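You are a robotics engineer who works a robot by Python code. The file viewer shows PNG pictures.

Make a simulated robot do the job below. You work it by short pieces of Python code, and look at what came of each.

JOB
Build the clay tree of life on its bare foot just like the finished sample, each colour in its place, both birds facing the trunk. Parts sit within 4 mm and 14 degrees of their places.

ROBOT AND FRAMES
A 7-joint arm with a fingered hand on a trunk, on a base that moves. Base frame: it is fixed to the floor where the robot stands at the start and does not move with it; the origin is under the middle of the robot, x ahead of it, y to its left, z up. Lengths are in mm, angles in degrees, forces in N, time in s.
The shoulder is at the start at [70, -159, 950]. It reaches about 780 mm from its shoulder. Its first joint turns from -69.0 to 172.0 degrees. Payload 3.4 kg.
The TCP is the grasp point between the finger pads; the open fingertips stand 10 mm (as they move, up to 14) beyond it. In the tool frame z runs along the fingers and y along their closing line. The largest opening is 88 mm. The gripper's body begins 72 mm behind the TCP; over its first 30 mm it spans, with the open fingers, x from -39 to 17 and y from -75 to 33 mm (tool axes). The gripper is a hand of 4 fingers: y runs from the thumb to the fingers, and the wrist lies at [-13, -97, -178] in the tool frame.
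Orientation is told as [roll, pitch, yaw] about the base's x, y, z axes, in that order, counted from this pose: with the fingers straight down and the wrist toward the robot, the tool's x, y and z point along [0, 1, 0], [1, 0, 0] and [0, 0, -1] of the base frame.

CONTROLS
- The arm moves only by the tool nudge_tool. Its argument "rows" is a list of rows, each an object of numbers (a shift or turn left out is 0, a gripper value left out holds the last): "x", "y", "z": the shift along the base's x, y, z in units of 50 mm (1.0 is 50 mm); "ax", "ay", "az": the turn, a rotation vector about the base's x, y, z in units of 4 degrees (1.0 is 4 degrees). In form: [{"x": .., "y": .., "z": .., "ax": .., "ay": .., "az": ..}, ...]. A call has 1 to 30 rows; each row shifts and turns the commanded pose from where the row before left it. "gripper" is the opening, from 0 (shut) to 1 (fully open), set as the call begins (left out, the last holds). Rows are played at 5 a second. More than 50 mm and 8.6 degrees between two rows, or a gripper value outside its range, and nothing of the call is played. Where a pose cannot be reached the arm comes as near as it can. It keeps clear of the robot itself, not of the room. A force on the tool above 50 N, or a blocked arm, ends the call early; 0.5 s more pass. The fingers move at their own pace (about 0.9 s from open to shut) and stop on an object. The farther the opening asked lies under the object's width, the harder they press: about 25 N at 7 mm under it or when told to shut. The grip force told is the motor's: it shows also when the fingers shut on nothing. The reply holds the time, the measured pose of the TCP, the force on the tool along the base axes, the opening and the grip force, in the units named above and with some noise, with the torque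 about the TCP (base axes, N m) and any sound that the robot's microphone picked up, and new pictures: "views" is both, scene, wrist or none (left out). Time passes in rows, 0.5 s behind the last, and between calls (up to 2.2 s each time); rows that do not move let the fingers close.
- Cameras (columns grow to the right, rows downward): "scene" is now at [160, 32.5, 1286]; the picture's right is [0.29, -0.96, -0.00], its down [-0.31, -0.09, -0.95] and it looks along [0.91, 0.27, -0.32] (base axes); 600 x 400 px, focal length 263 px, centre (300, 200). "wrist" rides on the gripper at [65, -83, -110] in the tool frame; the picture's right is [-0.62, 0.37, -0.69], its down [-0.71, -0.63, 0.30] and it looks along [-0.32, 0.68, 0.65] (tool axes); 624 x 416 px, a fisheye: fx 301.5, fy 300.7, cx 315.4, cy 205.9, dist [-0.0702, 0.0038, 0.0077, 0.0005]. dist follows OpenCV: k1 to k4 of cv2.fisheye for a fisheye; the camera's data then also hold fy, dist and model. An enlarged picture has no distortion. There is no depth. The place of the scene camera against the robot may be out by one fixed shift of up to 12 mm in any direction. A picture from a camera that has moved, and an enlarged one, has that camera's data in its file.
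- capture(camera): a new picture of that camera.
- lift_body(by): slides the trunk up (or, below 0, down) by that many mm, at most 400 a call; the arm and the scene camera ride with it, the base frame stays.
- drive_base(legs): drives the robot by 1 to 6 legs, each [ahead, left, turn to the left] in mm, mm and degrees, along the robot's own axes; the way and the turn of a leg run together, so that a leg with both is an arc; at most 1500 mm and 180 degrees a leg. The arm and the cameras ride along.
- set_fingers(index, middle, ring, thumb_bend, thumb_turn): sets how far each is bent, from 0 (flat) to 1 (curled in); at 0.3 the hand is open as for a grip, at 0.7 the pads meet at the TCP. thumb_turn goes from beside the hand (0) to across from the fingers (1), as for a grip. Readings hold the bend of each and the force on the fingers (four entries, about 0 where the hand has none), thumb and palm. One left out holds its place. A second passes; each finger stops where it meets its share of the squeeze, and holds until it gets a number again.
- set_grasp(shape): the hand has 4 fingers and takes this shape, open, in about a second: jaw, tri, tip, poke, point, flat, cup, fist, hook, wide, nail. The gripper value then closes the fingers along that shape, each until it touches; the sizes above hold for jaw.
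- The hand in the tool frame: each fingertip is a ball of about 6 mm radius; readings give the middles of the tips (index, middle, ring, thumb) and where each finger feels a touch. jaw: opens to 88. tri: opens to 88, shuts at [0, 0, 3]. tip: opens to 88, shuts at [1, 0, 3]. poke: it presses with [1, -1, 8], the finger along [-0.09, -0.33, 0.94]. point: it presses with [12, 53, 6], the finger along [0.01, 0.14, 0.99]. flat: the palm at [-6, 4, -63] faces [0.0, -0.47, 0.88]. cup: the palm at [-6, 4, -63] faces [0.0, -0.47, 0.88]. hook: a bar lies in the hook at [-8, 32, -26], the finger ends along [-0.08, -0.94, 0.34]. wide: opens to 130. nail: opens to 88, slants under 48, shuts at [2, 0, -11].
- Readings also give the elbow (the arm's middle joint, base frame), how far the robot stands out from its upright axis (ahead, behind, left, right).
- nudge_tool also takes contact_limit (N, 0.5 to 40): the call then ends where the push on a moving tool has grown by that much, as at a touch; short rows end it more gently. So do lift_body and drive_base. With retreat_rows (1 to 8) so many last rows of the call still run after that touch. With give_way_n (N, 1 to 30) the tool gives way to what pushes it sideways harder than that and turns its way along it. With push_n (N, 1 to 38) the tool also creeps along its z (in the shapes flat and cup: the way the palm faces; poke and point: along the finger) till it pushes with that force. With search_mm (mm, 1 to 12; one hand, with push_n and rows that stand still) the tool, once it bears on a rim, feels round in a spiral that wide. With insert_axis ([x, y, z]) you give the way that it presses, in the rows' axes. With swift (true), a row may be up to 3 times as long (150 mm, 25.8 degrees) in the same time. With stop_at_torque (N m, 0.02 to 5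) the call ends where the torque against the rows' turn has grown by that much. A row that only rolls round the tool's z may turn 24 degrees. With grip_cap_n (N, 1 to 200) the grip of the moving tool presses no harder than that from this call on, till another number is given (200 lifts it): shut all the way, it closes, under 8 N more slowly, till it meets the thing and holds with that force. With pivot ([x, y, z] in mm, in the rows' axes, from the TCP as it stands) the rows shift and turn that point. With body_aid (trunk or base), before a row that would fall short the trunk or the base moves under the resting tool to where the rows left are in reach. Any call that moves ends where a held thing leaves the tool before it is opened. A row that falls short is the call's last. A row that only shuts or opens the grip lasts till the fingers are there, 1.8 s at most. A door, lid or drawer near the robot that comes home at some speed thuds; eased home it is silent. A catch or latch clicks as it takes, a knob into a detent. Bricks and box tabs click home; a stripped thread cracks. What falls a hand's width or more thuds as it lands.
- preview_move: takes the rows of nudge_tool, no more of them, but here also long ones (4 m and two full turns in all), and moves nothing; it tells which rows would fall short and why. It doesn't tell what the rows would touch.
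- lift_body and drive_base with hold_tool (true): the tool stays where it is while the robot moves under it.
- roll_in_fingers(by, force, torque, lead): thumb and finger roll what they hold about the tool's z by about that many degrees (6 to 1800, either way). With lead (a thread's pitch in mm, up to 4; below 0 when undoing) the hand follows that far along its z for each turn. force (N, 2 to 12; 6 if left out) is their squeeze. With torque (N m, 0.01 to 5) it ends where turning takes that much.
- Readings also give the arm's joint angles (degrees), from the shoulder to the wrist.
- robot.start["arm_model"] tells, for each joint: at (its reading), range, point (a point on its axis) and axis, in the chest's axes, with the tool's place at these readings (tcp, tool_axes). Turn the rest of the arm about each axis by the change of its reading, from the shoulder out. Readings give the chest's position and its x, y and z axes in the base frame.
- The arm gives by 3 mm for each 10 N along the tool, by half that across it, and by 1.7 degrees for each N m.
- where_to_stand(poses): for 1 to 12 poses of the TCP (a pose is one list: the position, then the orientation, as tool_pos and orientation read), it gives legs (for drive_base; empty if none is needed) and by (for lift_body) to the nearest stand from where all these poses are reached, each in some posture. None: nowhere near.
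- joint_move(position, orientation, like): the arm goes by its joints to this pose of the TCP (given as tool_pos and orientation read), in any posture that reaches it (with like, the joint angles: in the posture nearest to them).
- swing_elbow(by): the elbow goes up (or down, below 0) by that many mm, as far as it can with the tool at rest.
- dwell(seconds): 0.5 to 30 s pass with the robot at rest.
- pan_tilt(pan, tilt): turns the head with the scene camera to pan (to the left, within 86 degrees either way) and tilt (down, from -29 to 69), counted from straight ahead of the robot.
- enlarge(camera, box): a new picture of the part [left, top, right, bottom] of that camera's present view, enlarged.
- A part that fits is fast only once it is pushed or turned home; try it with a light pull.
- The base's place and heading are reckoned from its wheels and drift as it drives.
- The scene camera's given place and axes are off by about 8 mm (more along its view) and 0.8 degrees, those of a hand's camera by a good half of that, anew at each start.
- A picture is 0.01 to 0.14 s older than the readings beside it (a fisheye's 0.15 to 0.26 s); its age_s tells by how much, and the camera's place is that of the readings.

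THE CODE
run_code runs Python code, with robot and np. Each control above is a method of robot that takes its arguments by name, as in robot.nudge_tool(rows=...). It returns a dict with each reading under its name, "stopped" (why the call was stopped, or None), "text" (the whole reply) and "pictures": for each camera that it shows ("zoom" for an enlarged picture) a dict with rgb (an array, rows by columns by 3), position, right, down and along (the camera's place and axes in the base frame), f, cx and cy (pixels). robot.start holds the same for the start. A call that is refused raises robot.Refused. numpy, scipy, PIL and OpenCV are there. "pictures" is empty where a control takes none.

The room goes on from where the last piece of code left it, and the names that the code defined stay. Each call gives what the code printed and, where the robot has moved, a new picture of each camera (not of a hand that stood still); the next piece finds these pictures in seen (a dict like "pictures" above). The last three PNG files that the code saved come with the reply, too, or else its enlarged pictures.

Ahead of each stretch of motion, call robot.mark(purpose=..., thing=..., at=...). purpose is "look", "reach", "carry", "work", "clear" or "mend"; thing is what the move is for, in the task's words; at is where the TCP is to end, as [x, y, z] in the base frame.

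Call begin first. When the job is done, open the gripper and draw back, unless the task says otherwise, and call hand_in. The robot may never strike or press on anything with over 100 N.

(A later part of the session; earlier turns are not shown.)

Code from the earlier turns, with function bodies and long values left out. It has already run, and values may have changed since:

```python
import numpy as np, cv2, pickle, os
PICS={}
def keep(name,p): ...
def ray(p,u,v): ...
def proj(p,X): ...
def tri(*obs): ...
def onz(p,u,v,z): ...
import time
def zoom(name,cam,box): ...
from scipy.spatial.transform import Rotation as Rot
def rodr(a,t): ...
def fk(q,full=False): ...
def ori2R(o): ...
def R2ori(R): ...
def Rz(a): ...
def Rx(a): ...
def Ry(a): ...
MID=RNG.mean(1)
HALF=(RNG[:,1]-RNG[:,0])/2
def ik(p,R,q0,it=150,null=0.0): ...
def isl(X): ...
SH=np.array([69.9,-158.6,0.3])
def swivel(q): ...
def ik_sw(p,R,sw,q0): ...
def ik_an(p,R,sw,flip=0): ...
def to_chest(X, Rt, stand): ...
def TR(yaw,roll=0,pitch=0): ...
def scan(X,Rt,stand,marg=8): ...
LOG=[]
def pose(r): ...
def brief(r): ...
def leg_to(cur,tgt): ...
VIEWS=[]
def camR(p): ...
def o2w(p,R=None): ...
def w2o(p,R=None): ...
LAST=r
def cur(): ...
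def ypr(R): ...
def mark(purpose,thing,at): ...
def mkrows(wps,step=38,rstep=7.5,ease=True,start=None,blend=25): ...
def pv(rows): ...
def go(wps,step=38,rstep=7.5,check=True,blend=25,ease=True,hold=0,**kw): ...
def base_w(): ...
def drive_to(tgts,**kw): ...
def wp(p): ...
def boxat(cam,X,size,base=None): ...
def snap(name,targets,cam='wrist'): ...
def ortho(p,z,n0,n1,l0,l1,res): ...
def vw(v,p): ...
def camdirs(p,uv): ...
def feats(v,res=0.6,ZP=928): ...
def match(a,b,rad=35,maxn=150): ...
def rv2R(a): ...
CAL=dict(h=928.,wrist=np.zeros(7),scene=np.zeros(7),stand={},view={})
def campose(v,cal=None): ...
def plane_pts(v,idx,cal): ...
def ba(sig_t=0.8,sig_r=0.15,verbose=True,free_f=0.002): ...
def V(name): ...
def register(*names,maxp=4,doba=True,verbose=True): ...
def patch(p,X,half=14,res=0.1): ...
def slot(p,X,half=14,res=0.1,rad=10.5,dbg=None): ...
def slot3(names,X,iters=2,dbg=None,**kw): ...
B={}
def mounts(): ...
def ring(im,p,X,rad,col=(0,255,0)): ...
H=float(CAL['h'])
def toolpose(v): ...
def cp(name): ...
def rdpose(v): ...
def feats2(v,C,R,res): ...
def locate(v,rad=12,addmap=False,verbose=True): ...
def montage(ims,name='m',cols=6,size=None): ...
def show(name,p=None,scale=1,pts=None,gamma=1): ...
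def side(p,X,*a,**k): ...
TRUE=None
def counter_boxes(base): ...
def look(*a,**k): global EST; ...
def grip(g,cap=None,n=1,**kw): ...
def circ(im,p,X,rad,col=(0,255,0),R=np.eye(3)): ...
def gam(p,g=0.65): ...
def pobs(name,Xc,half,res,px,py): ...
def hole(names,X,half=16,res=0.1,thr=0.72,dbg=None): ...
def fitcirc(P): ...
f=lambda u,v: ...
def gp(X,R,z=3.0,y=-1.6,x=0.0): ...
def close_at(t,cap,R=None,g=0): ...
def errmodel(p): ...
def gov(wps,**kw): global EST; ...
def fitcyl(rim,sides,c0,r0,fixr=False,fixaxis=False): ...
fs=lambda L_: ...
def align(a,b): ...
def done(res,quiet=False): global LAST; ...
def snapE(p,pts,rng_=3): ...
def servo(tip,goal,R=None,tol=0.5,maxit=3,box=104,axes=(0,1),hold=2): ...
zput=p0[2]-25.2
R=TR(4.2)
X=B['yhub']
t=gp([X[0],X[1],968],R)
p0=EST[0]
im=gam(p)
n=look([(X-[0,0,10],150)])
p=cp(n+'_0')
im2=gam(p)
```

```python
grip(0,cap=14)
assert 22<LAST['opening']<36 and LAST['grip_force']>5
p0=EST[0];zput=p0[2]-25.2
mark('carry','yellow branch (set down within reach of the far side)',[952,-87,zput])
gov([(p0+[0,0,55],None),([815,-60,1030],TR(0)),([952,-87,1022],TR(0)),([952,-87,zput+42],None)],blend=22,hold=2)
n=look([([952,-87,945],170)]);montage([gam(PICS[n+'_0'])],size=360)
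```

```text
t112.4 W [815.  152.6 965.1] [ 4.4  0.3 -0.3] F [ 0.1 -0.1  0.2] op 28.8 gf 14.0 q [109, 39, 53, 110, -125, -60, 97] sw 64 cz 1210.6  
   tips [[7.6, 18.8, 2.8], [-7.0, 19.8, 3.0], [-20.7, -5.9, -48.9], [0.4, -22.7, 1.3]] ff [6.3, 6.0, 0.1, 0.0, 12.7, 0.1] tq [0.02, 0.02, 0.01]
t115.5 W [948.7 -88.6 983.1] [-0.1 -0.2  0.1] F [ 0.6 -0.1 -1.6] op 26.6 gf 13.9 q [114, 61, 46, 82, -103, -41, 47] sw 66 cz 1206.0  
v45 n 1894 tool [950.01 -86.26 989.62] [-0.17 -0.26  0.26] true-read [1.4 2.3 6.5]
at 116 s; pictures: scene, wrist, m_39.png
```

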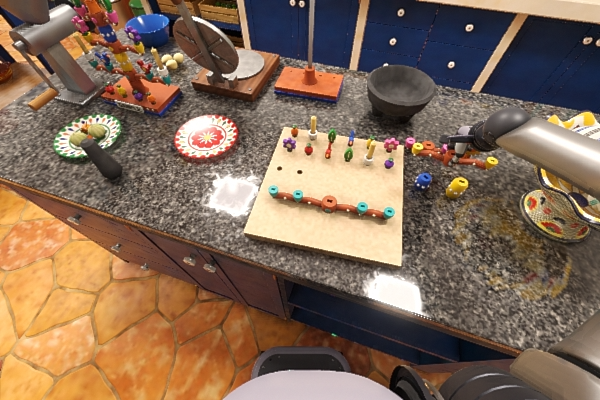

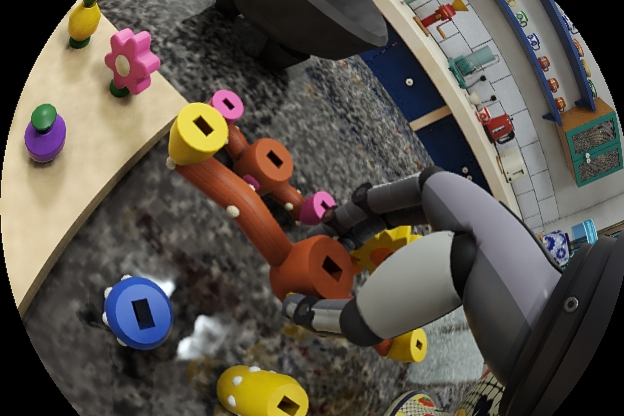

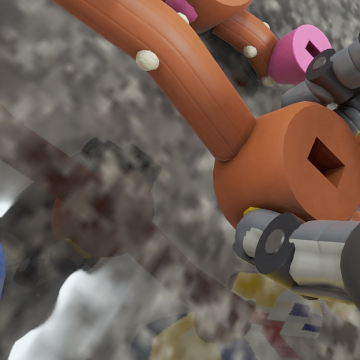

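```python
gov([([952,-87.5,zput+5],None)],step=18)
gov([([952,-87.5,zput-1.2],None)],step=5,contact_limit=2.5,ease=False)
mark('clear','yellow branch',EST[0]+[0,0,60])
grip(0.5,cap=200)
q=cp('v15_0');tp,tR=toolpose(V('v15'))
for uv in [(518,56),(484,78),(500,98),(530,22)]:
    o,d=ray(q,*uv);o=tR.T@(o-tp);d=tR.T@d
    print(uv,[(o+d*(x-o[0])/d[0]).round(0) for x in(-15,-22)])
q=cp('s7_0');tp,tR=toolpose(V('v14'));im=gam(q)
for y in range(-10,50,10):
    for z_ in range(-60,10,10):
        u,v_=proj(q,tp+tR@np.array([-22,y,z_]));cv2.circle(im,(int(u),int(v_)),1,(0,255,0) if (y and z_) else (255,0,0),-1)
montage([im[60:330,180:480]],size=620)
```

```text
t116.8 W [952.3 -89.4 943.7] [-0.1 -0.2  0.1] F [ 0.1 -0.7 -1.6] op 26.6 gf 14.1 q [109, 59, 44, 79, -105, -35, 50] sw 62 cz 1206.0  
t117.6 W [950.8 -92.1 940.7] [-0.1 -0.2  0. ] F [-0.1 -0.7  0.1] op 26.9 gf 13.7 q [108, 59, 44, 79, -105, -34, 51] sw 61 cz 1206.0  
t119.1 W [951.7 -90.1 938.8] [-0.1 -0.2  0.1] F [ 0.1 -0.   0.6] op 43.9 gf 0.1 q [108, 59, 44, 79, -105, -34, 51] sw 61 cz 1206.0  
   tips [[6.8, 27.6, 3.0], [-8.2, 28.7, 4.2], [-21.2, -6.1, -47.1], [0.3, -29.1, 1.5]] ff [0.1, 0.1, 0.1, 0.0, 0.1, 0.0] tq [0.04, 0.01, 0.0]
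(518, 56) [array([-15.,  17., -31.]), array([-22.,  25., -25.])]
(484, 78) [array([-15.,  15., -27.]), array([-22.,  23., -20.])]
(500, 98) [array([-15.,  11., -30.]), array([-22.,  18., -24.])]
(530, 22) [array([-15.,  23., -32.]), array([-22.,  31., -26.])]
at 119 s; pictures: scene, wrist, m_40.png
```

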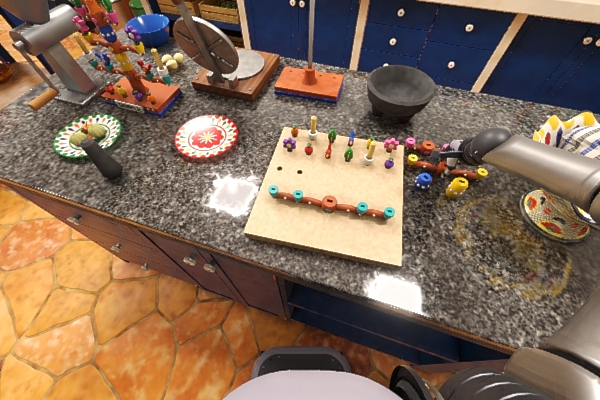

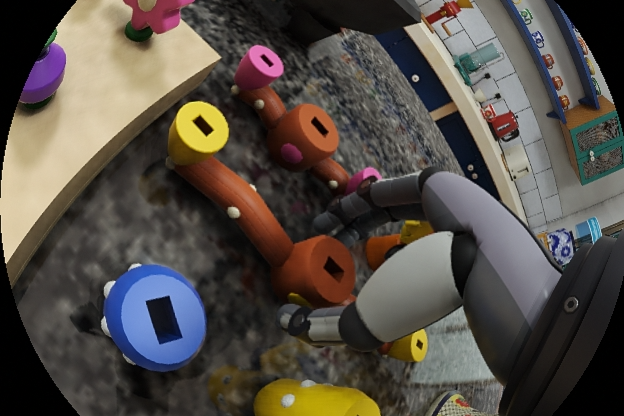

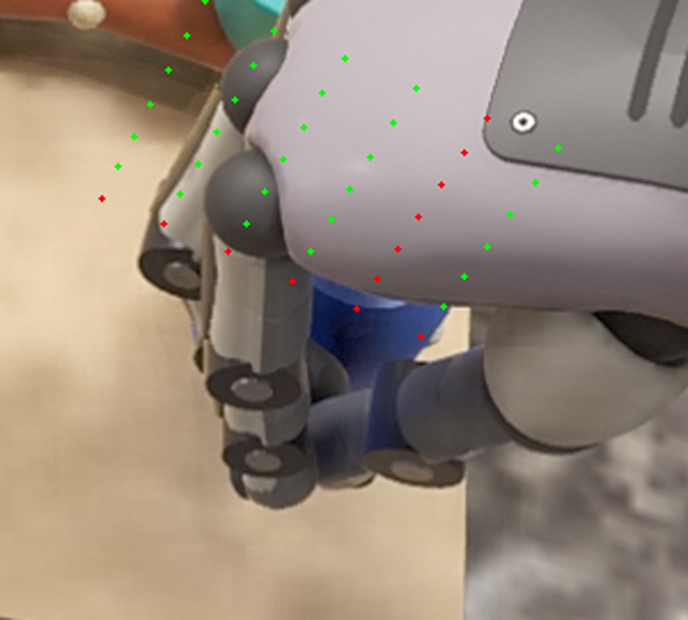

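```python
R=TR(4.8,27);X=B['thub'];t=gp([X[0],X[1],970],R);p0=EST[0]
mark('reach','teal branch',t)
gov([(p0+[0,0,65],None),([810,-50,1050],TR(2,8)),(t+[0,-10,70],R),(t+[0,0,32],None)],blend=20,hold=2)
n=look([(X-[0,0,10],150)]);p=cp(n+'_0');im=gam(p);circ(im,p,X,16)
gov([(t+[0,0,16],R),(t,None)],step=12,blend=8,hold=2,gripper=0.6)
n=look([(X-[0,0,10],150)]);p=cp(n+'_0');im2=gam(p);circ(im2,p,X,16);montage([im,im2],size=360)
print('off',TRUE[0]-t,slot(p,X),LAST['finger forces'])
```

```text
t122.6 W [735.3 173.6 998.2] [ 4.8 27.2 -0.1] F [ 0.4  0.2 -0.1] op 43.8 gf 0.0 q [110, 57, 53, 132, -142, -49, 119] sw 73 cz 1210.3  
v46 n 1983 tool [ 735.91  172.77 1003.1 ] [ 4.9  27.17 -0.02] true-read [ 0.7 -0.8  4.9]
t123.8 W [730.9 172.9 967.6] [ 4.8 27.2 -0.1] F [-0.5 -0.  -0.2] op 50.9 gf 0.0 q [105, 56, 53, 131, -149, -49, 123] sw 72 cz 1210.3  
v47 n 1302 tool [732.27 173.11 973.31] [ 4.9  27.12 -0.01] true-read [1.4 0.2 5.7]
off [-1.05 -0.13  0.64] (array([731.77, 174.51, 979.97]), np.float64(94.93506645637606), array([12.7 ,  7.78])) [0.0, 0.1, 0.1, 0.1, 0.0, 0.0]
at 124 s; pictures: scene, wrist, m_41.png
```

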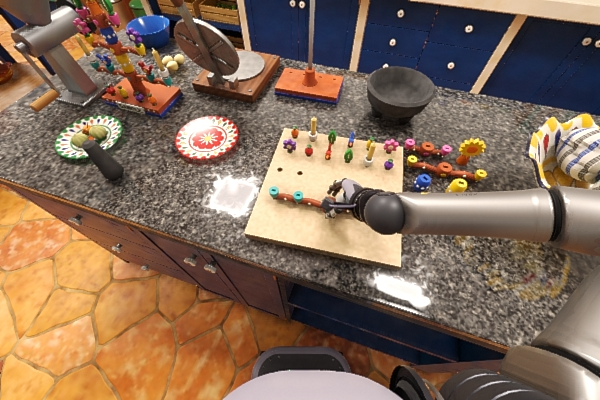

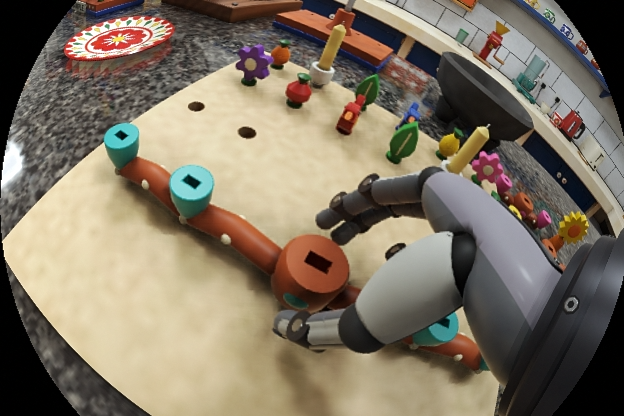

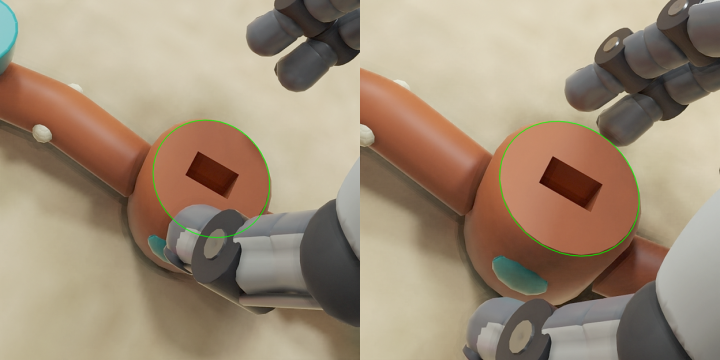

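```python
allp=[n for n in PICS if n.rsplit('_',1)[0] in('n1','n2','n3','s5') and '_' in n]+['w0_1','w0_2','w0_3']
MOD={}
for key,hub,offs,ang in [('teal',B['thub'],(136,68,-68,-136),4.8),('yellow',B['yhub'],(88.4,-88.4),4.2),('pink',B['phub'],(50,-50),4.0)]:
    for o in offs:
        X0=hub+Rz(ang)@np.array([0,o,4]);X1,e,inf=slot3(allp,X0,half=11,rad=8,iters=3)
        loc=Rz(ang).T@(X1-hub);print(key,loc.round(2),max(e),len(e),np.mean([i[1] for i in inf]).round(1),np.mean([i[2] for i in inf],0).round(1));MOD.setdefault(key,[]).append(loc)
grip(0,cap=20)
n=look([(X-[0,0,10],130),(X+[-9,105,0],130)]);p=cp(n+'_0');im=gam(p);circ(im,p,X,16);montage([im,gam(PICS[n+'_1'])],size=360);print(slot(p,X))
```

```text
teal [  0.02 133.59   3.93] 0.2 7 95.1 [9.2 5.6]
teal [ 0.11 74.11  4.  ] 0.4 10 94.9 [9.2 5.7]
teal [  0.09 -74.63   4.05] 0.4 10 94.9 [9.2 5.6]
teal [   0.1  -134.12    3.93] 0.4 8 94.9 [9.2 5.6]
yellow [ 1.03 86.92  2.29] 2.3 8 95.0 [9.6 5.7]
yellow [ -1.14 -87.22   5.6 ] 2.1 7 101.3 [9.9 5.1]
pink [-0.01 49.25  3.89] 0.2 5 94.2 [9.1 5.6]
pink [  0.22 -49.94   3.85] 0.4 7 93.8 [9.  5.5]
t125.9 W [730.9 173.1 967.3] [ 4.8 27.2 -0.1] F [-0.2 -0.   0.1] op 27.7 gf 14.0 q [105, 56, 53, 131, -149, -49, 124] sw 72 cz 1210.3  
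   tips [[7.5, 18.6, 2.3], [-7.9, 18.9, 2.9], [-21.1, -5.9, -50.7], [-0.9, -21.9, 2.3]] ff [6.9, 5.9, 0.1, 0.0, 13.1, 0.0] tq [-0.02, 0.06, -0.02]
v48 n 1572 tool [732.18 173.07 972.7 ] [ 4.88 27.15 -0.05] true-read [ 1.3 -0.   5.4]
(array([731.73, 174.76, 979.97]), np.float64(93.11498743021554), array([12.69,  7.79]))
at 126 s; pictures: scene, wrist, m_42.png
```

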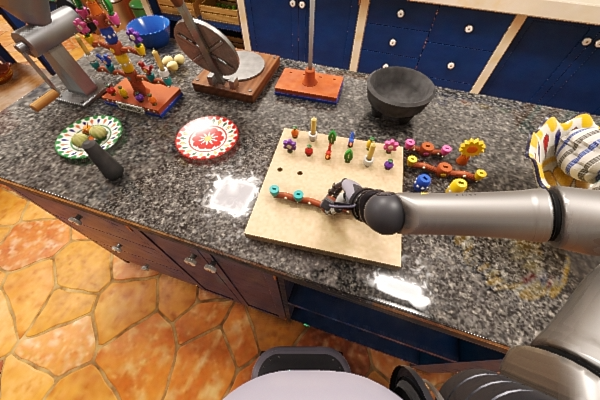

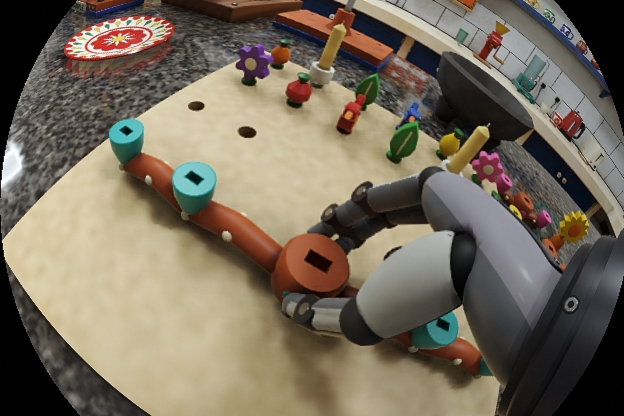

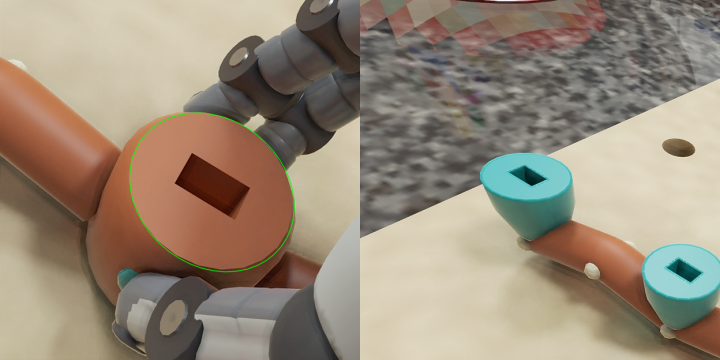

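```python
p0=EST[0];b=base_w();tt=np.r_[b[:2],0]+Rz(b[2])@np.array([470,-120,1240])
mark('carry','teal branch (to the foot, round the island)',tt)
gov([(p0+[0,0,90],None),(tt,TR(b[2],27))],blend=30,hold=1)
print(LAST['stands out'],LAST['elbow'])
mark('look','way round the island',tt)
r=done(robot.pan_tilt(pan=-62,tilt=38));print(r['head pan, tilt'])
s=snap('s11',[[0,0,600,400]],cam='scene');show('s11',scale=2)
```

```text
t128.2 W [ 757.2  119.2 1235.9] [17.  27.  -0.1] F [-0.6  0.  -2.2] op 26.1 gf 20.3 q [140, 66, 66, 115, -76, -60, 60] sw 86 cz 1210.9  
[518.0, 252.0, 265.0, 477.0] [603.3, -52.9, 1310.0]
t129.9 W [ 757.3  119.2 1235.7] [17.  27.  -0.2] F [-0.3  0.  -1.9] op 26.1 gf 20.1 q [140, 66, 66, 115, -76, -60, 60] sw 86 cz 1210.9  
[-62.0, 38.0]
at 130 s; pictures: scene, wrist, v_s11_43.png
```

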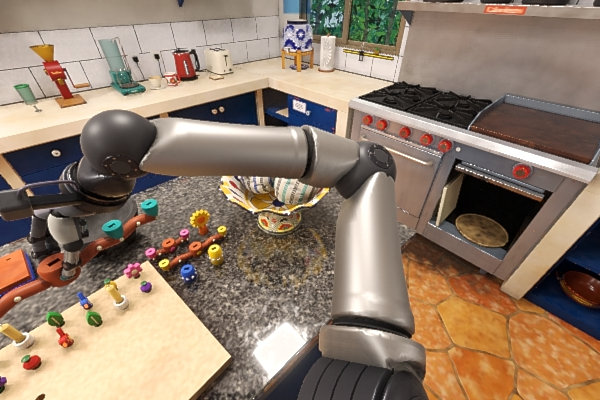

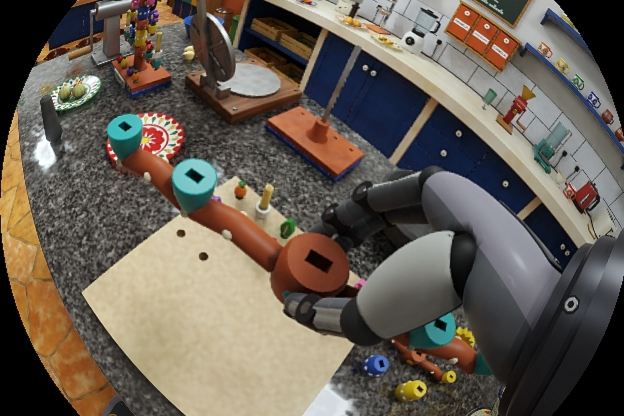

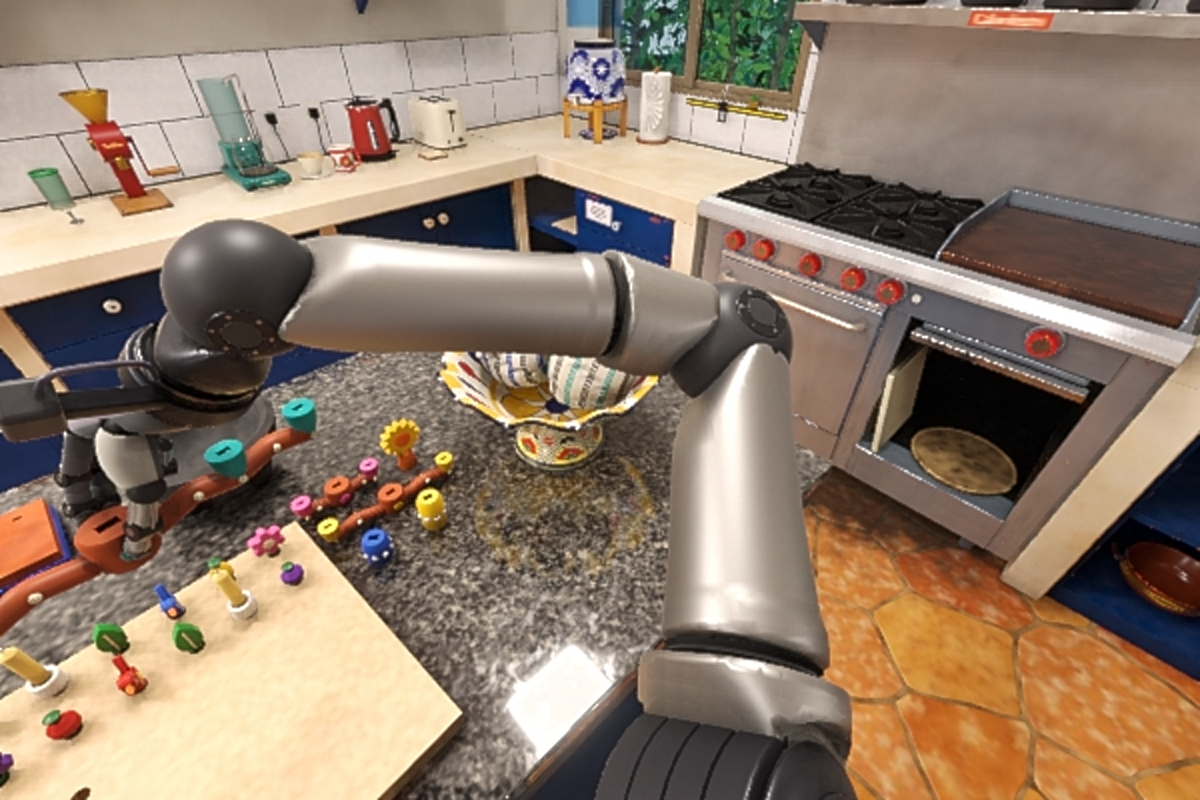

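```python
s=V('s11');q0=vw(s,s['base']);m=CAL['scene'];s['C']=q0['position']+camR(q0)@m[:3];s['R']=camR(q0)@rv2R(m[3:6]);q=cp('s11')
print('floor',[onz(q,u/2,v_/2,0)[:2].round(0).tolist() for u,v_ in [(1003,578),(1035,598),(1199,685),(965,547)]])
print('island',[onz(q,u/2,v_/2,H)[:2].round(0).tolist() for u,v_ in [(832,465),(800,445),(640,660),(520,780),(270,388),(350,355)]])
for zz in(880,920):print('stove/counter top',zz,[onz(q,u/2,v_/2,zz)[:2].round(0).tolist() for u,v_ in [(700,200),(950,275),(1190,345),(537,157),(250,225),(0,280)]])
w2_=dict(PICS['w2']);w2_=wp(w2_)
print('island end',[onz(w2_,u,v_,H)[:2].round(0).tolist() for u,v_ in [(352,300),(354,260),(356,230)]])
print(tri((q,1003/2,578/2),(wp(PICS['zw2_b']),82,275)),tri((q,1043/2,342/2),(wp(PICS['zw2_b']),193,246)))
nb=cp('v21');print('far end',[onz(cp('n0'),u,v_,H)[:2].round(0).tolist() for u,v_ in [(330,190),(400,290),(425,340)]])
s2w=wp(PICS['s2']);print([onz(s2w,u,v_,H)[:2].round(0).tolist() for u,v_ in [(495,340),(480,362),(340,234)]])
```

```text
floor [[176.0, -1577.0], [84.0, -1570.0], [-301.0, -1591.0], [302.0, -1619.0]]
island [[557.0, -618.0], [615.0, -623.0], [563.0, -180.0], [567.0, -16.0], [1373.0, -60.0], [1378.0, -213.0]]
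stove/counter top 880 [[1557.0, -1608.0], [688.0, -1596.0], [186.0, -1600.0], [2444.0, -1553.0], [2428.0, -329.0], [2453.0, 284.0]]
stove/counter top 920 [[1484.0, -1503.0], [669.0, -1492.0], [199.0, -1496.0], [2315.0, -1452.0], [2300.0, -305.0], [2323.0, 269.0]]
island end [[637.0, -655.0], [783.0, -642.0], [903.0, -636.0]]
(array([  146.32, -1794.38,  -201.16]), [0.9, 0.9]) (array([  422.32, -1367.36,   894.85]), [10.4, 10.4])
far end [[1379.0, -53.0], [1310.0, -573.0], [1214.0, -880.0]]
[[722.0, -597.0], [656.0, -507.0], [1412.0, -277.0]]
at 130 s; pictures: none, as the robot has not moved
```

```python
Qs=[]
for l in LOG[4:]:
    q=np.array(l['joint angles'])
    if not Qs or np.abs(q-Qs[-1]).max()>4: Qs.append(q)
def nullv(q):
    pp,RR,P,A=fk(q,True);J=np.vstack([np.cross(A,pp-P).T/200,A.T]);return np.linalg.svd(J)[2][-1]
def best_sw(p,R,cost,sws=range(-40,150,2)):
    o=[]
    for sw in sws:
        a=ik_an(p,R,sw)
        if a is None: return None
        m,i,j,q=a[0][0]
        if m>0:o.append((cost(q),sw,q))
    return min(o,key=lambda t:t[0]) if o else None
for q in Qs[::2]:
    p,R=fk(q);print(q.round(0),'sw %.0f'%swivel(q),'mid2',best_sw(p,R,lambda x:(((x-MID)/HALF)**2).sum())[1],'mid4',best_sw(p,R,lambda x:(((x-MID)/HALF)**4).sum())[1],'elbow dz',(fk(q,True)[2][3][2]).round(0))
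X,e,inf=slot3(['s5_2','n0_3','n1_2','s4_1'],[1247,452,960],half=10,rad=7,iters=3);print(X,e,inf)
print([ (k,proj(cp(k),[1210,371,1209]).round(0)) for k in ['n0_3','s4_1','n1_2','w0_0']])
montage([gam(PICS['n0_3'],1),gam(PICS['s4_1'],1)],size=624)
```

```text
[143.  57.  78. 116. -70. -76.  34.] sw 82 mid2 72 mid4 86 elbow dz 136.0
[117.  95.  52. 135. -83. -50. -28.] sw 88 mid2 46 mid4 40 elbow dz -16.0
[ 99.  56.  59.  61. -35. -65. -86.] sw 67 mid2 56 mid4 62 elbow dz 13.0
[116.  69.  51. 129. -72. -40. -32.] sw 76 mid2 72 mid4 80 elbow dz 38.0
[ 108.    8.   66.   73. -104.  -70.   87.] sw 62 mid2 24 mid4 48 elbow dz 78.0
[ 97.  53.  66.  47. -82. -43.  13.] sw 72 mid2 22 mid4 42 elbow dz 12.0
[ 102.   23.   64.   93. -119.  -57.   81.] sw 68 mid2 54 mid4 56 elbow dz 45.0
[ 109.   50.   62.   98. -116.  -53.   69.] sw 72 mid2 -2 mid4 62 elbow dz 53.0
[ 99.  14.  70.  52. -94. -50.  38.] sw 70 mid2 22 mid4 52 elbow dz 34.0
[ 97.  43.  55.  54. -90. -37.  37.] sw 61 mid2 12 mid4 30 elbow dz 13.0
[ 110.   40.   54.  110. -125.  -61.   97.] sw 64 mid2 62 mid4 58 elbow dz 63.0
[ 110.   60.   45.   79. -105.  -36.   51.] sw 62 mid2 8 mid4 10 elbow dz 34.0
[ 106.   56.   53.  131. -150.  -50.  124.] sw 72 mid2 84 mid4 84 elbow dz 31.0
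[1247.  452.  960.] None []
[('n0_3', array([534., 282.])), ('s4_1', array([331.,  30.])), ('n1_2', array([800., 166.])), ('w0_0', array([529.,  -3.]))]
at 130 s; pictures: m_44.png
```

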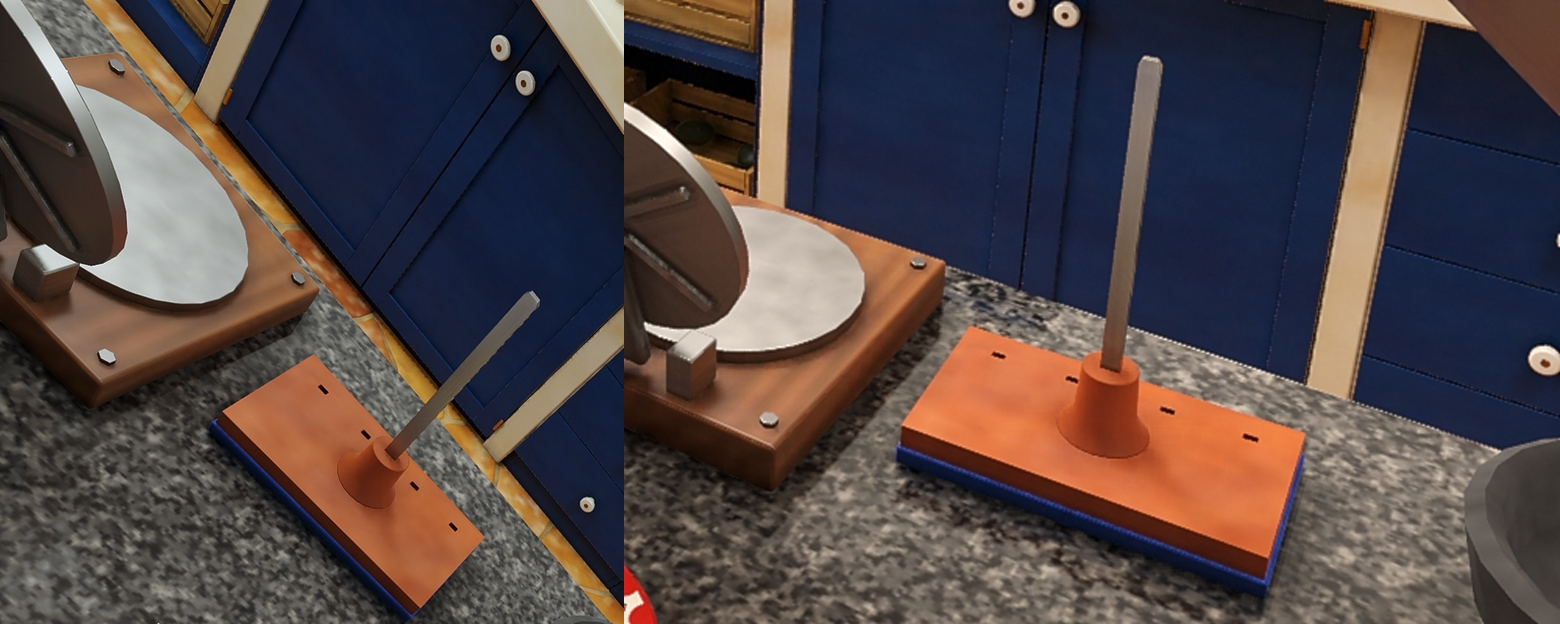

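```python
a=cp('n0_3');b_=cp('s4_1');FT={}
for nme,u,w in [('rodtop',(534,296),(1151,59)),('rodbot',(392,456),(1111,369)),('slot452',(323,389),(999,355)),('slot343',(414,486),(1167,410)),('slot289',(453,527),(1250,437)),('c_back_left',(221,412),(902,427)),('c_front_left',(314,355),(968,326)),('c_front_right',(484,538),(1305,432)),('c_back_right',(416,607),(1270,558)),('press corner',(319,288),(945,262)),('press corner2',(102,382),(775,448))]:
    X,e=tri((a,u[0]+.5,u[1]+.5),(b_,*fs([w])[0]));FT[nme]=X;print(nme,X,e)
q3=cp('s4');qn=cp('n1')
print('lever top',tri((q3,277,192),(qn,283,32)),'disc top',tri((q3,288,226),(qn,250,60)))
def simpath(q,P,W=np.ones(7)):
    out=[]
    for p,R in P:
        for k in range(6):
            pp,RR,Pj,A=fk(q,True);e=np.r_[(p-pp)/200,Rot.from_matrix(R@RR.T).as_rotvec()];J=np.vstack([np.cross(A,pp-Pj).T/200,A.T])
            q=q+np.degrees((W[:,None]*J.T)@np.linalg.solve(J@(W[:,None]*J.T)+1e-4*np.eye(6),e))
        out.append(q)
    return out
def interp(a,b,n=20):
    rv=Rot.from_matrix(b[1]@a[1].T).as_rotvec();return [(a[0]+s*(b[0]-a[0]),Rot.from_rotvec(rv*s).as_matrix()@a[1]) for s in np.linspace(0,1,n+1)[1:]]
for q1,q2 in zip(Qs[:-1],Qs[1:]):
    print('%.0f->%.0f sim %.0f'%(swivel(q1),swivel(q2),swivel(simpath(q1,interp(fk(q1),fk(q2)))[-1])),end='; ')
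```

```text
rodtop [1209.4   364.36 1203.04] [0.1, 0.1]
rodbot [1203.47  361.77 1001.49] [0.7, 0.7]
slot452 [1245.64  444.91  953.52] [0.0, 0.0]
slot343 [1247.2   335.52  955.73] [0.2, 0.2]
slot289 [1248.65  286.01  956.43] [0.3, 0.3]
c_back_left [1142.08  468.03  951.84] [0.2, 0.2]
c_front_left [1262.35  472.43  956.37] [1.2, 1.2]
c_front_right [1268.24  259.12  959.24] [0.1, 0.1]
c_back_right [1150.31  255.14  953.04] [2.0, 2.0]
press corner [1328.27  518.47  956.54] [0.1, 0.1]
press corner2 [1076.47  521.68  954.96] [0.2, 0.2]
lever top (array([ 970.44,  643.29, 1312.25]), [5.6, 5.6]) disc top (array([1063.81,  691.93, 1148.58]), [20.0, 20.0])
82->95 sim 95; 95->88 sim 88; 88->85 sim 85; 85->67 sim 68; 67->79 sim 77; 79->76 sim 76; 76->72 sim 72; 72->62 sim 63; 62->62 sim 61; 62->72 sim 70; 72->68 sim 67; 68->68 sim 67; 68->72 sim 71; 72->72 sim 73; 72->65 sim 68; 65->70 sim 71; 70->64 sim 64; 64->61 sim 60; 61->65 sim 62; 65->64 sim 65; 64->66 sim 67; 66->62 sim 62; 62->73 sim 75; 73->72 sim 72; 72->86 sim 85;
at 130 s; pictures: none, as the robot has not moved
```

```python
def grid(row,col): return np.array([944.5,275.1,949.7])+Rz(4.6)@np.array([-58.9*(5-row),-53.67*(col-2),0])
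PARTS={'orange':grid(5,1),'holder1':grid(5,2),'leaf1':grid(5,3),'bluebird':grid(5,4),'yfruit':grid(5,5),'pinkfl':grid(5,6),'purplefl':grid(4,1),'redfruit':grid(4,2),'redbird':grid(4,3),'leaf2':grid(4,4),'holder2':grid(4,5),'pfruit':grid(4,6)}
def bestviews(X,az=None,k=1,half=25,maxel=90,since=0):
    c=[]
    for v in VIEWS[since:]:
        if 'C' not in v: continue
        d=v['C']-X;el=np.degrees(np.arcsin(d[2]/np.linalg.norm(d)))
        if el>maxel: continue
        for i in range(len(v['pics'])):
            q=cp('%s_%d'%(v['name'],i))
            if (X-q['position'])@q['along']<20: continue
            uv=proj(q,[X+[0,0,half],X-[0,0,half],X]);Hh,W=q['rgb'].shape[:2]
            if uv.min()<15 or uv[:,0].max()>W-15 or uv[:,1].max()>Hh-15: continue
            sc=np.linalg.norm(uv[0]-uv[1])
            if az is not None: sc*=abs(np.cos(np.arctan2(d[1],d[0])-np.radians(az)))
            c.append((sc/(1+el/30),'%s_%d'%(v['name'],i),el))
    c.sort(reverse=True);o=[];seen_=set()
    for s_,nm,el in c:
        if nm.split('_')[0] not in seen_: o.append((nm,round(el)));seen_.add(nm.split('_')[0])
    return o[:k]
ims=[]
for k,X in PARTS.items():
    az={'bluebird':274.6,'redbird':274.6}.get(k,184.6 if k[:4] in('leaf','pink','purp') else None)
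    bv=bestviews(X+[0,0,22],az,k=3);print(k,bv)
    ims.append(side(cp(bv[0][0]),X+[0,0,22],(24,30),res=.16,az=az))
montage(ims,cols=6)
```

```text
orange [('v43_3', 30), ('v48_4', 21), ('v47_3', 21)]
holder1 [('v39_0', 54), ('v44_3', 25), ('v37_0', 57)]
leaf1 [('v44_3', 26), ('v48_4', 23), ('v47_3', 23)]
bluebird [('v39_4', 41), ('v36_4', 44), ('v38_4', 44)]
yfruit [('v28_0', 48), ('v45_1', 38), ('w0_3', 30)]
pinkfl [('v21_1', 39), ('v32_4', 37), ('v31_4', 37)]
purplefl [('v41_3', 19), ('v27_3', 35), ('v40_3', 23)]
redfruit [('v44_3', 33), ('v24_0', 42), ('v23_0', 43)]
redbird [('v24_4', 36), ('v23_4', 36), ('v22_6', 42)]
leaf2 [('n3_4', 30), ('w0_3', 32), ('s9_0', 46)]
holder2 [('v32_0', 52), ('v31_0', 52), ('v30_0', 56)]
pfruit [('v32_4', 45), ('v31_4', 44), ('v30_4', 48)]
at 130 s; pictures: m_45.png
```

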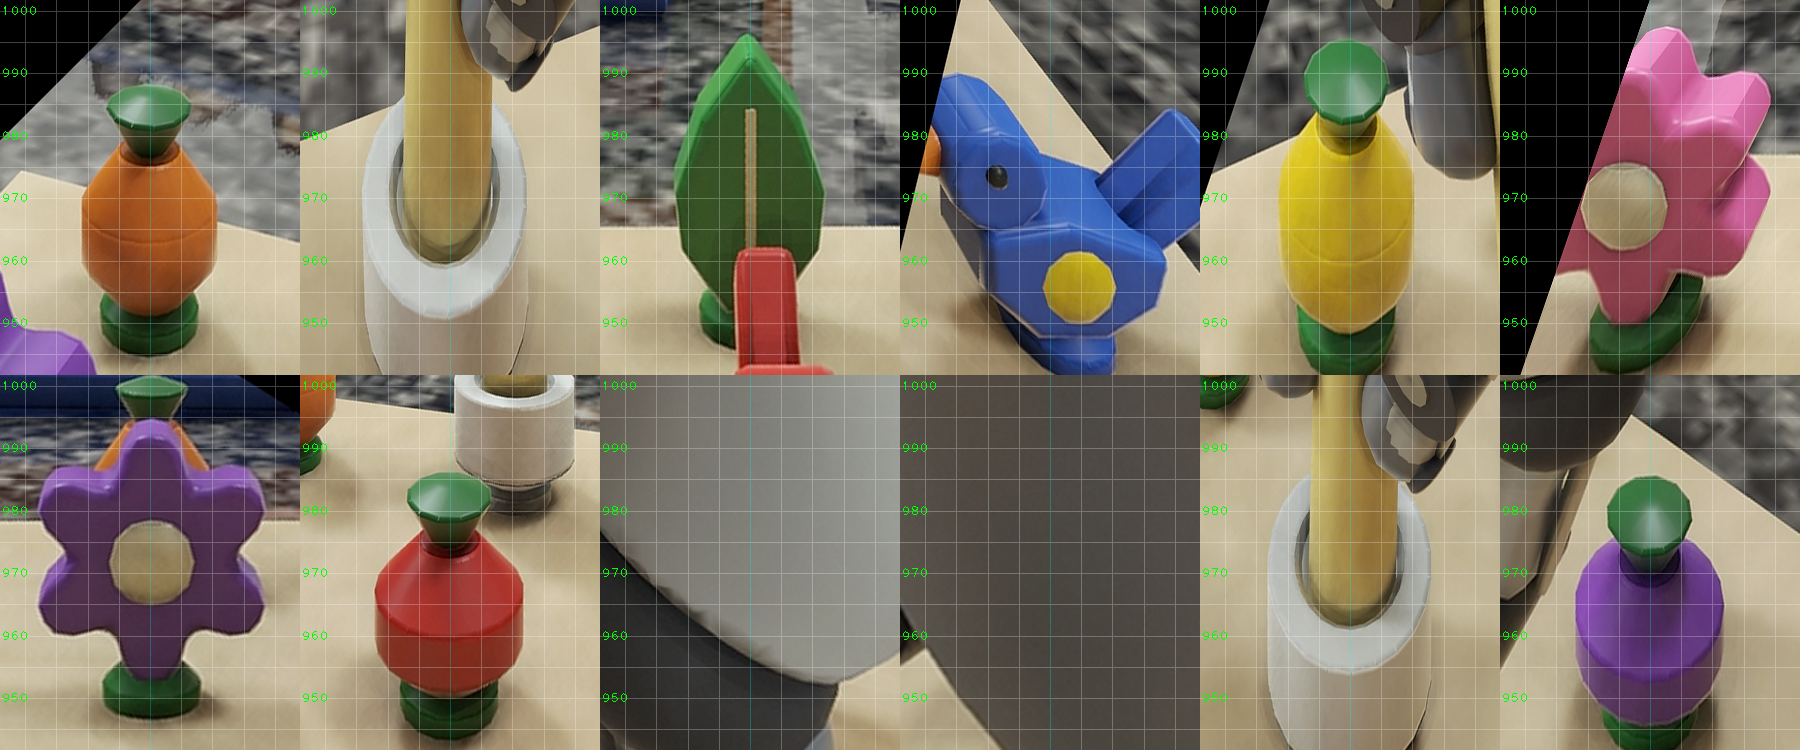

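```python
ROD=np.array([1206.5,363.2]);FA=1.3
def tp_(l,z,n=0): return np.r_[ROD+(Rz(FA)@np.array([n,l,0]))[:2],z]
ZT=1002;ZH={'teal':ZT+30.3,'ybead':ZT+85.4,'yellow':ZT+115.7,'bbead':ZT+157.8,'pink':ZT+188.1}
def segd(a,b,c,d):
    u=b-a;v_=d-c;w=a-c;A=u@u;B_=u@v_;C=v_@v_;D=u@w;E=v_@w;den=A*C-B_*B_
    s=np.clip((B_*E-C*D)/den,0,1) if den>1e-9 else 0.
    t=np.clip((B_*s+E)/C,0,1) if C>1e-9 else 0.
    s=np.clip((B_*t-D)/A,0,1) if A>1e-9 else 0.
    return np.linalg.norm(a+s*u-c-t*v_)
A3=lambda *x:np.array(x,float)
OB0={'rod':(tp_(0,950),tp_(0,1200),7),'molc':(A3(1190,78,930),A3(1190,78,935),0),'pressdisc':(A3(1110,640,1050),A3(1110,660,1050),105),'lever':(A3(1150,640,960),A3(970,643,1312),20),'bowl':(A3(880,-350,1000),A3(880,-350,1010),165)}
OBT={'teal':(tp_(-134,1024),tp_(134,1024),15),'birdL':(tp_(-74,1045),tp_(-74,1058),18),'birdR':(tp_(74,1045),tp_(74,1058),18),'candL':(tp_(-134,1040),tp_(-134,1115),12),'candR':(tp_(134,1040),tp_(134,1115),12),
 'ybead':(tp_(0,1030),tp_(0,1075),18),'yellow':(tp_(-87,1109),tp_(87,1109),15),'flL':(tp_(-87,1145),tp_(-87,1146),21),'flR':(tp_(87,1145),tp_(87,1146),21),'bbead':(tp_(0,1100),tp_(0,1150),18),'pink':(tp_(-50,1181),tp_(50,1181),16),'lfL':(tp_(-50,1210),tp_(-50,1228),13),'lfR':(tp_(50,1210),tp_(50,1228),13)}
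def body(E,W,S,p,R):
    T=lambda *x:p+R@np.array(x,float)
    return {'upper':(S,E,48),'fore':(E,W,40),'wrist':(W,T(-12,-55,-122),44),'cam':(T(30,-75,-135),T(72,-84,-112),26),'palm':(T(-10,-50,-112),T(-10,12,-74),27)}
def clear(bd,obs):
    return min((segd(a,b,c,d)-r1-r2,k,k2) for k,(a,b,r1) in bd.items() for k2,(c,d,r2) in obs.items())
def evalpose(X,Rt,st,sw,obs):
    p,R=to_chest(X,Rt,st);o=ik_an(p,R,sw)
    if o is None: return None
    Rb=Rz(st[2]);org=np.array([st[0],st[1],st[3]]);w=lambda x:Rb@x+org
    return o[0][0],o[0][1],np.linalg.norm(o[2]-SH),clear(body(w(o[1]),w(o[2]),w(SH),np.array(X,float),Rt),obs),segd(o[1],o[2],A3(0,0,300),A3(150,0,337))
def Pz(k,z): return np.r_[PARTS[k][:2],z]
def flat(rolls): return [(y,r_,y2) for y in(184.6,) for y2 in(181.3,) for r_ in rolls]
def rnd(rolls,yaws=range(120,271,30)): return [(y,r_,y-3.3) for y in yaws for r_ in rolls]
OPS=[('redfruit',Pz('redfruit',966),[tp_(-78,972,41)],rnd([0]),[]),('yfruit',Pz('yfruit',971),[tp_(-27,977,41)],rnd([0]),[]),('pfruit',Pz('pfruit',965),[tp_(27,970,41)],rnd([0]),[]),('orange',Pz('orange',969),[tp_(79,975,41)],rnd([0]),[]),
('redbird',Pz('redbird',966),[tp_(74,1055)],[(94.6,r_,181.3) for r_ in(25,35,45)],['teal']),
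('bluebird',Pz('bluebird',966),[tp_(-74,1055)],[(274.6,-r_,181.3) for r_ in(0,15,25)]+[(94.6,r_,1.3) for r_ in(15,25)],['teal']),
('h1->L',Pz('holder1',970),[tp_(-134,1060)],rnd([22]),['teal','birdL','birdR']),('h1->R',Pz('holder1',970),[tp_(134,1060)],rnd([22]),['teal','birdL','birdR']),
('h2->L',Pz('holder2',970),[tp_(-134,1060)],rnd([22]),['teal','birdL','birdR']),('h2->R',Pz('holder2',970),[tp_(134,1060)],rnd([22]),['teal','birdL','birdR']),
('ybead',A3(883,-118,965),[tp_(0,1250),tp_(0,1075)],[(y,30,y+8) for y in(130,145,160,175)],['teal']),
('yellow',A3(950,-88,947),[tp_(0,1232),tp_(0,1110)],[(180,27,181.3)],['teal']),
('pinkfl',Pz('pinkfl',977),[tp_(-87,1152)],flat([-15,0,15]),['teal','yellow']),('purplefl',Pz('purplefl',977),[tp_(87,1152)],flat([-15,0,15]),['teal','yellow']),
('bbead',A3(885,-35,955),[tp_(0,1240),tp_(0,1150)],[(y,30,y+41) for y in(115,130,145,160)],['teal']),
('pink',A3(1018,-38,947),[tp_(0,1232),tp_(0,1182)],[(180,27,181.3)],['teal']),
('leaf1->R',Pz('leaf1',977),[tp_(50,1225)],flat([-15,0,15]),['pink','flL','flR']),('leaf2->L',Pz('leaf2',977),[tp_(-50,1225)],flat([-15,0,15]),['pink','flL','flR']),
('sun',A3(1017,-146,990),[tp_(0,1275)],[(180,r_,181.3) for r_ in(0,15,30)],['pink','flL','flR'])]
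SWS=list(range(-30,121,15))
def okset(X,Rt,st,obs):
    s=set()
    for sw in SWS:
        e=evalpose(X,Rt,st,sw,obs)
        if e is None: return s
        if e[2]<=562 and max(e[0][0],e[1][0])>=8 and e[3][0]>12 and e[4]>140: s.add(sw)
    return s
def stand(Ns,Ls,psi,z=1208):
    h=180+psi;o=Rz(h)@SH;return (Ns-o[0],Ls-o[1],h,z)
def evalstand(st,st2=None):
    out={}
    for nme,pk,pls,opts,tr in OPS:
        obs=dict(OB0,**{k:OBT[k] for k in tr});best=(0,None,None)
        for y,r_,y2 in opts:
            s=okset(pk,TR(y,r_),st,obs)
            for pl in pls:
                if s: s&=okset(pl,TR(y2,r_),st2 or st,obs)
            if len(s)>best[0]: best=(len(s),(y,r_),sorted(s))
        out[nme]=best
    return out
t0=time.time()
for Ls in(0,80,160,240):
    o=evalstand(stand(1523,Ls,0));print(Ls,{k:(v[1],v[2]) for k,v in o.items() if v[0]},'\n   NO:',[k for k,v in o.items() if not v[0]])
print(time.time()-t0)
```

```text
0 {'yfruit': ((120, 0), [-30, -15, 0, 105, 120]), 'pfruit': ((150, 0), [-30, -15, 0, 105, 120]), 'bluebird': ((94.6, 15), [-30, -15, 0, 15, 30, 45]), 'h1->L': ((120, 22), [-30, -15, 105]), 'h1->R': ((150, 22), [-30, -15, 0, 15, 30, 105]), 'h2->L': ((120, 22), [-30, -15, 105, 120]), 'h2->R': ((150, 22), [-30, -15, 0, 15, 30, 105]), 'ybead': ((175, 30), [-15, 0, 15]), 'pinkfl': ((184.6, 0), [-30, -15, 120]), 'bbead': ((145, 30), [-15, 0, 15]), 'pink': ((180, 27), [-15, 0]), 'leaf1->R': ((184.6, 0), [-30, -15, 0]), 'leaf2->L': ((184.6, -15), [-30]), 'sun': ((180, 30), [0, 15, 105, 120])} 
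   NO: ['redfruit', 'orange', 'redbird', 'yellow', 'purplefl']
80 {'yfruit': ((120, 0), [-15, 0, 15, 105]), 'pfruit': ((150, 0), [-15, 0, 105, 120]), 'orange': ((150, 0), [-30, -15, 0, 105, 120]), 'redbird': ((94.6, 25), [-30, -15, 0, 15, 105, 120]), 'bluebird': ((94.6, 15), [0, 15, 30, 45]), 'h1->L': ((180, 22), [-30, -15, 120]), 'h1->R': ((180, 22), [-30, -15, 0, 15, 30]), 'h2->L': ((180, 22), [-30, -15, 105, 120]), 'h2->R': ((180, 22), [-30, -15, 0, 15, 30]), 'pinkfl': ((184.6, 15), [-30, -15, 120]), 'bbead': ((160, 30), [-15, 0]), 'pink': ((180, 27), [-15]), 'leaf1->R': ((184.6, 0), [-30, -15]), 'leaf2->L': ((184.6, 0), [-30, 120])} 
   NO: ['redfruit', 'ybead', 'yellow', 'purplefl', 'sun']
160 {'pfruit': ((150, 0), [0, 105, 120]), 'orange': ((150, 0), [-30, -15, 0]), 'redbird': ((94.6, 25), [-15, 0, 105, 120]), 'bluebird': ((94.6, 25), [0, 15, 30, 45]), 'h1->R': ((150, 22), [-30, -15, 0]), 'h2->R': ((180, 22), [-30, -15, 0, 105, 120]), 'bbead': ((145, 30), [120]), 'pink': ((180, 27), [120]), 'leaf1->R': ((184.6, 15), [-30, -15])} 
   NO: ['redfruit', 'yfruit', 'h1->L', 'h2->L', 'ybead', 'yellow', 'pinkfl', 'purplefl', 'leaf2->L', 'sun']
240 {'orange': ((180, 0), [-30, -15, 0]), 'redbird': ((94.6, 25), [0, 105, 120]), 'bluebird': ((94.6, 15), [15, 30, 45, 60]), 'h1->R': ((180, 22), [-30, -15, 0]), 'h2->R': ((120, 22), [105, 120]), 'purplefl': ((184.6, 0), [-30]), 'leaf1->R': ((184.6, 15), [-30]), 'sun': ((180, 15), [120])} 
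   NO: ['redfruit', 'yfruit', 'pfruit', 'h1->L', 'h2->L', 'ybead', 'yellow', 'pinkfl', 'bbead', 'pink', 'leaf2->L']
8.097159147262573
at 130 s; pictures: none, as the robot has not moved
```

```python
def sstr(s): return ''.join('#' if x in s else '.' for x in SWS)
print('swivels',SWS)
for Ns,Ls in[(1623,100),(1673,100),(1673,200),(1723,200),(1673,300)]:
    st=stand(Ns,Ls,0);row=[]
    for nme,pk,pls,opts,tr in OPS:
        obs=dict(OB0,**{k:OBT[k] for k in tr});y,r_,y2=min(opts,key=lambda o:abs(o[2]-181)+abs(o[1]-(25 if 'bird' in nme else 0))*.1)
        s=set(SWS)
        for pl in pls:s&=okset(pl,TR(y2,r_),st,obs)
        row.append('%s %s'%(nme,sstr(s)))
    print('PLACE',Ns,Ls,' '.join(row))
for Ls in(50,130,200,260):
    st=stand(1523,Ls,0);row=[]
    for nme,pk,pls,opts,tr in OPS:
        obs=dict(OB0,**{k:OBT[k] for k in tr});best=max([(len(okset(pk,TR(y,r_),st,obs)),-abs(y2-181)-abs(r_)*.1,y,r_) for y,r_,y2 in opts])
        row.append('%s(%d,%d) %s'%(nme,best[2],best[3],sstr(okset(pk,TR(best[2],best[3]),st,obs))))
    print('PICK',Ls,' '.join(row))
```

```text
swivels [-30, -15, 0, 15, 30, 45, 60, 75, 90, 105, 120]
PLACE 1623 100 redfruit #####...#.. yfruit ........... pfruit #####...#.. orange #####...#.. redbird ##########. bluebird ####....#.. h1->L ####....... h1->R ........... h2->L ####....... h2->R ........... ybead #####..##.. yellow ........... pinkfl ##.......#. purplefl ####....##. bbead ######.###. pink ####....##. leaf1->R ###......## leaf2->L ##.......## sun ##.......##
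PLACE 1673 100 redfruit #########.. yfruit ........... pfruit ########... orange #########.. redbird ........... bluebird ##########. h1->L #########.. h1->R ........... h2->L #########.. h2->R ........... ybead ##########. yellow ........... pinkfl ####..####. purplefl ########### bbead ........... pink ########### leaf1->R ########### leaf2->L ###....#### sun ###########
PLACE 1673 200 redfruit #########.. yfruit ........... pfruit #########.. orange ########... redbird ##########. bluebird ##########. h1->L ##########. h1->R ##########. h2->L ##########. h2->R ##########. ybead ##########. yellow ........... pinkfl .##..#####. purplefl ##########. bbead ##########. pink ####..####. leaf1->R ###....#### leaf2->L ##....##### sun ##.....####
PLACE 1723 200 redfruit ##########. yfruit ........... pfruit #########.. orange #########.. redbird ##########. bluebird ##########. h1->L ##########. h1->R ########### h2->L ##########. h2->R ########### ybead ##########. yellow ........... pinkfl ########### purplefl ########### bbead ########### pink ########### leaf1->R ########### leaf2->L ########### sun ###########
PLACE 1673 300 redfruit .#########. yfruit ........... pfruit #########.. orange #########.. redbird #########.. bluebird .########## h1->L .########## h1->R #########.. h2->L .########## h2->R #########.. ybead ###...####. yellow ........... pinkfl ...######## purplefl ####..####. bbead ###...####. pink ###....###. leaf1->R ##....##### leaf2->L .....###### sun ......#####
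PICK 50 redfruit(180,0) ........... yfruit(180,0) ########### pfruit(180,0) ########### orange(150,0) ########### redbird(94,25) ########### bluebird(94,15) ########### h1->L(150,22) ##########. h1->R(150,22) ##########. h2->L(180,22) ########### h2->R(180,22) ########### ybead(175,30) .########## yellow(180,27) .########## pinkfl(184,15) ########### purplefl(184,0) ........... bbead(145,30) .########## pink(180,27) .########## leaf1->R(184,-15) #######.... leaf2->L(184,0) ########### sun(180,15) ..#########
PICK 130 redfruit(150,0) ########### yfruit(210,0) ########### pfruit(210,0) ########### orange(120,0) ########### redbird(94,25) ########### bluebird(274,-25) ########### h1->L(120,22) ##########. h1->R(120,22) ##########. h2->L(180,22) ########### h2->R(180,22) ########### ybead(160,30) ...######## yellow(180,27) ..######### pinkfl(184,0) .########.# purplefl(184,0) ........... bbead(145,30) ..######### pink(180,27) ..######### leaf1->R(184,-15) ######..... leaf2->L(184,-15) ########... sun(180,15) ...########
PICK 200 redfruit(150,0) ########### yfruit(240,0) ########### pfruit(210,0) .########## orange(120,0) ######....# redbird(94,25) .########## bluebird(274,-15) ########### h1->L(120,22) .#####..... h1->R(120,22) .#####..... h2->L(180,22) ##########. h2->R(180,22) ##########. ybead(175,30) ........... yellow(180,27) ...######## pinkfl(184,0) ..#######.. purplefl(184,-15) ######..... bbead(160,30) ...######## pink(180,27) ...#######. leaf1->R(184,0) #####...... leaf2->L(184,0) ######..... sun(180,15) ....#######
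PICK 260 redfruit(150,0) ######..... yfruit(150,0) ...######## pfruit(180,0) ...######## orange(150,0) #####...... redbird(94,25) ..######### bluebird(94,15) ...######## h1->L(120,22) .####...... h1->R(120,22) .####...... h2->L(150,22) ..########. h2->R(150,22) ..########. ybead(175,30) ........... yellow(180,27) .....###### pinkfl(184,0) ...######.. purplefl(184,-15) ####....... bbead(145,30) ........... pink(180,27) ...#######. leaf1->R(184,0) .####...... leaf2->L(184,0) .####...... sun(180,30) .....###..#
at 130 s; pictures: none, as the robot has not moved
```

```python
def toolplane(vn,x=12,ylim=(-80,60),zlim=(-100,20),res=0.28):
    q=cp(vn);tp,tR=toolpose(V(vn));ys=np.arange(*ylim,res);zs=np.arange(*zlim,res);Y,Z=np.meshgrid(ys,zs)
    P=np.c_[np.full(Y.size,x),Y.ravel(),Z.ravel()]@tR.T+tp;uv=proj(q,P)-.5
    im=cv2.remap(gam(q,.6),uv[:,0].reshape(Y.shape).astype(np.float32),uv[:,1].reshape(Y.shape).astype(np.float32),cv2.INTER_CUBIC);o=im.copy()
    for y in range(-80,60,10): xx=int((y-ylim[0])/res);cv2.line(o,(xx,0),(xx,999),(0,255,0) if y==0 else (255,255,255),1);cv2.putText(im,str(y),(xx-8,im.shape[0]-3),cv2.FONT_HERSHEY_PLAIN,.8,(255,0,0))
    for z_ in range(-100,20,10): yy=int((z_-zlim[0])/res);cv2.line(o,(0,yy),(999,yy),(0,255,0) if z_==0 else (255,255,255),1);cv2.putText(im,str(z_),(0,yy+4),cv2.FONT_HERSHEY_PLAIN,.8,(255,0,0))
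    return cv2.addWeighted(im,.75,o,.25,0)
montage([toolplane('v15',13.5),toolplane('v26',13.5),toolplane('v25',13.5),toolplane('v15',7),toolplane('v26',7),toolplane('v25',7)],cols=3)
```

```text
at 130 s; pictures: m_46.png
```

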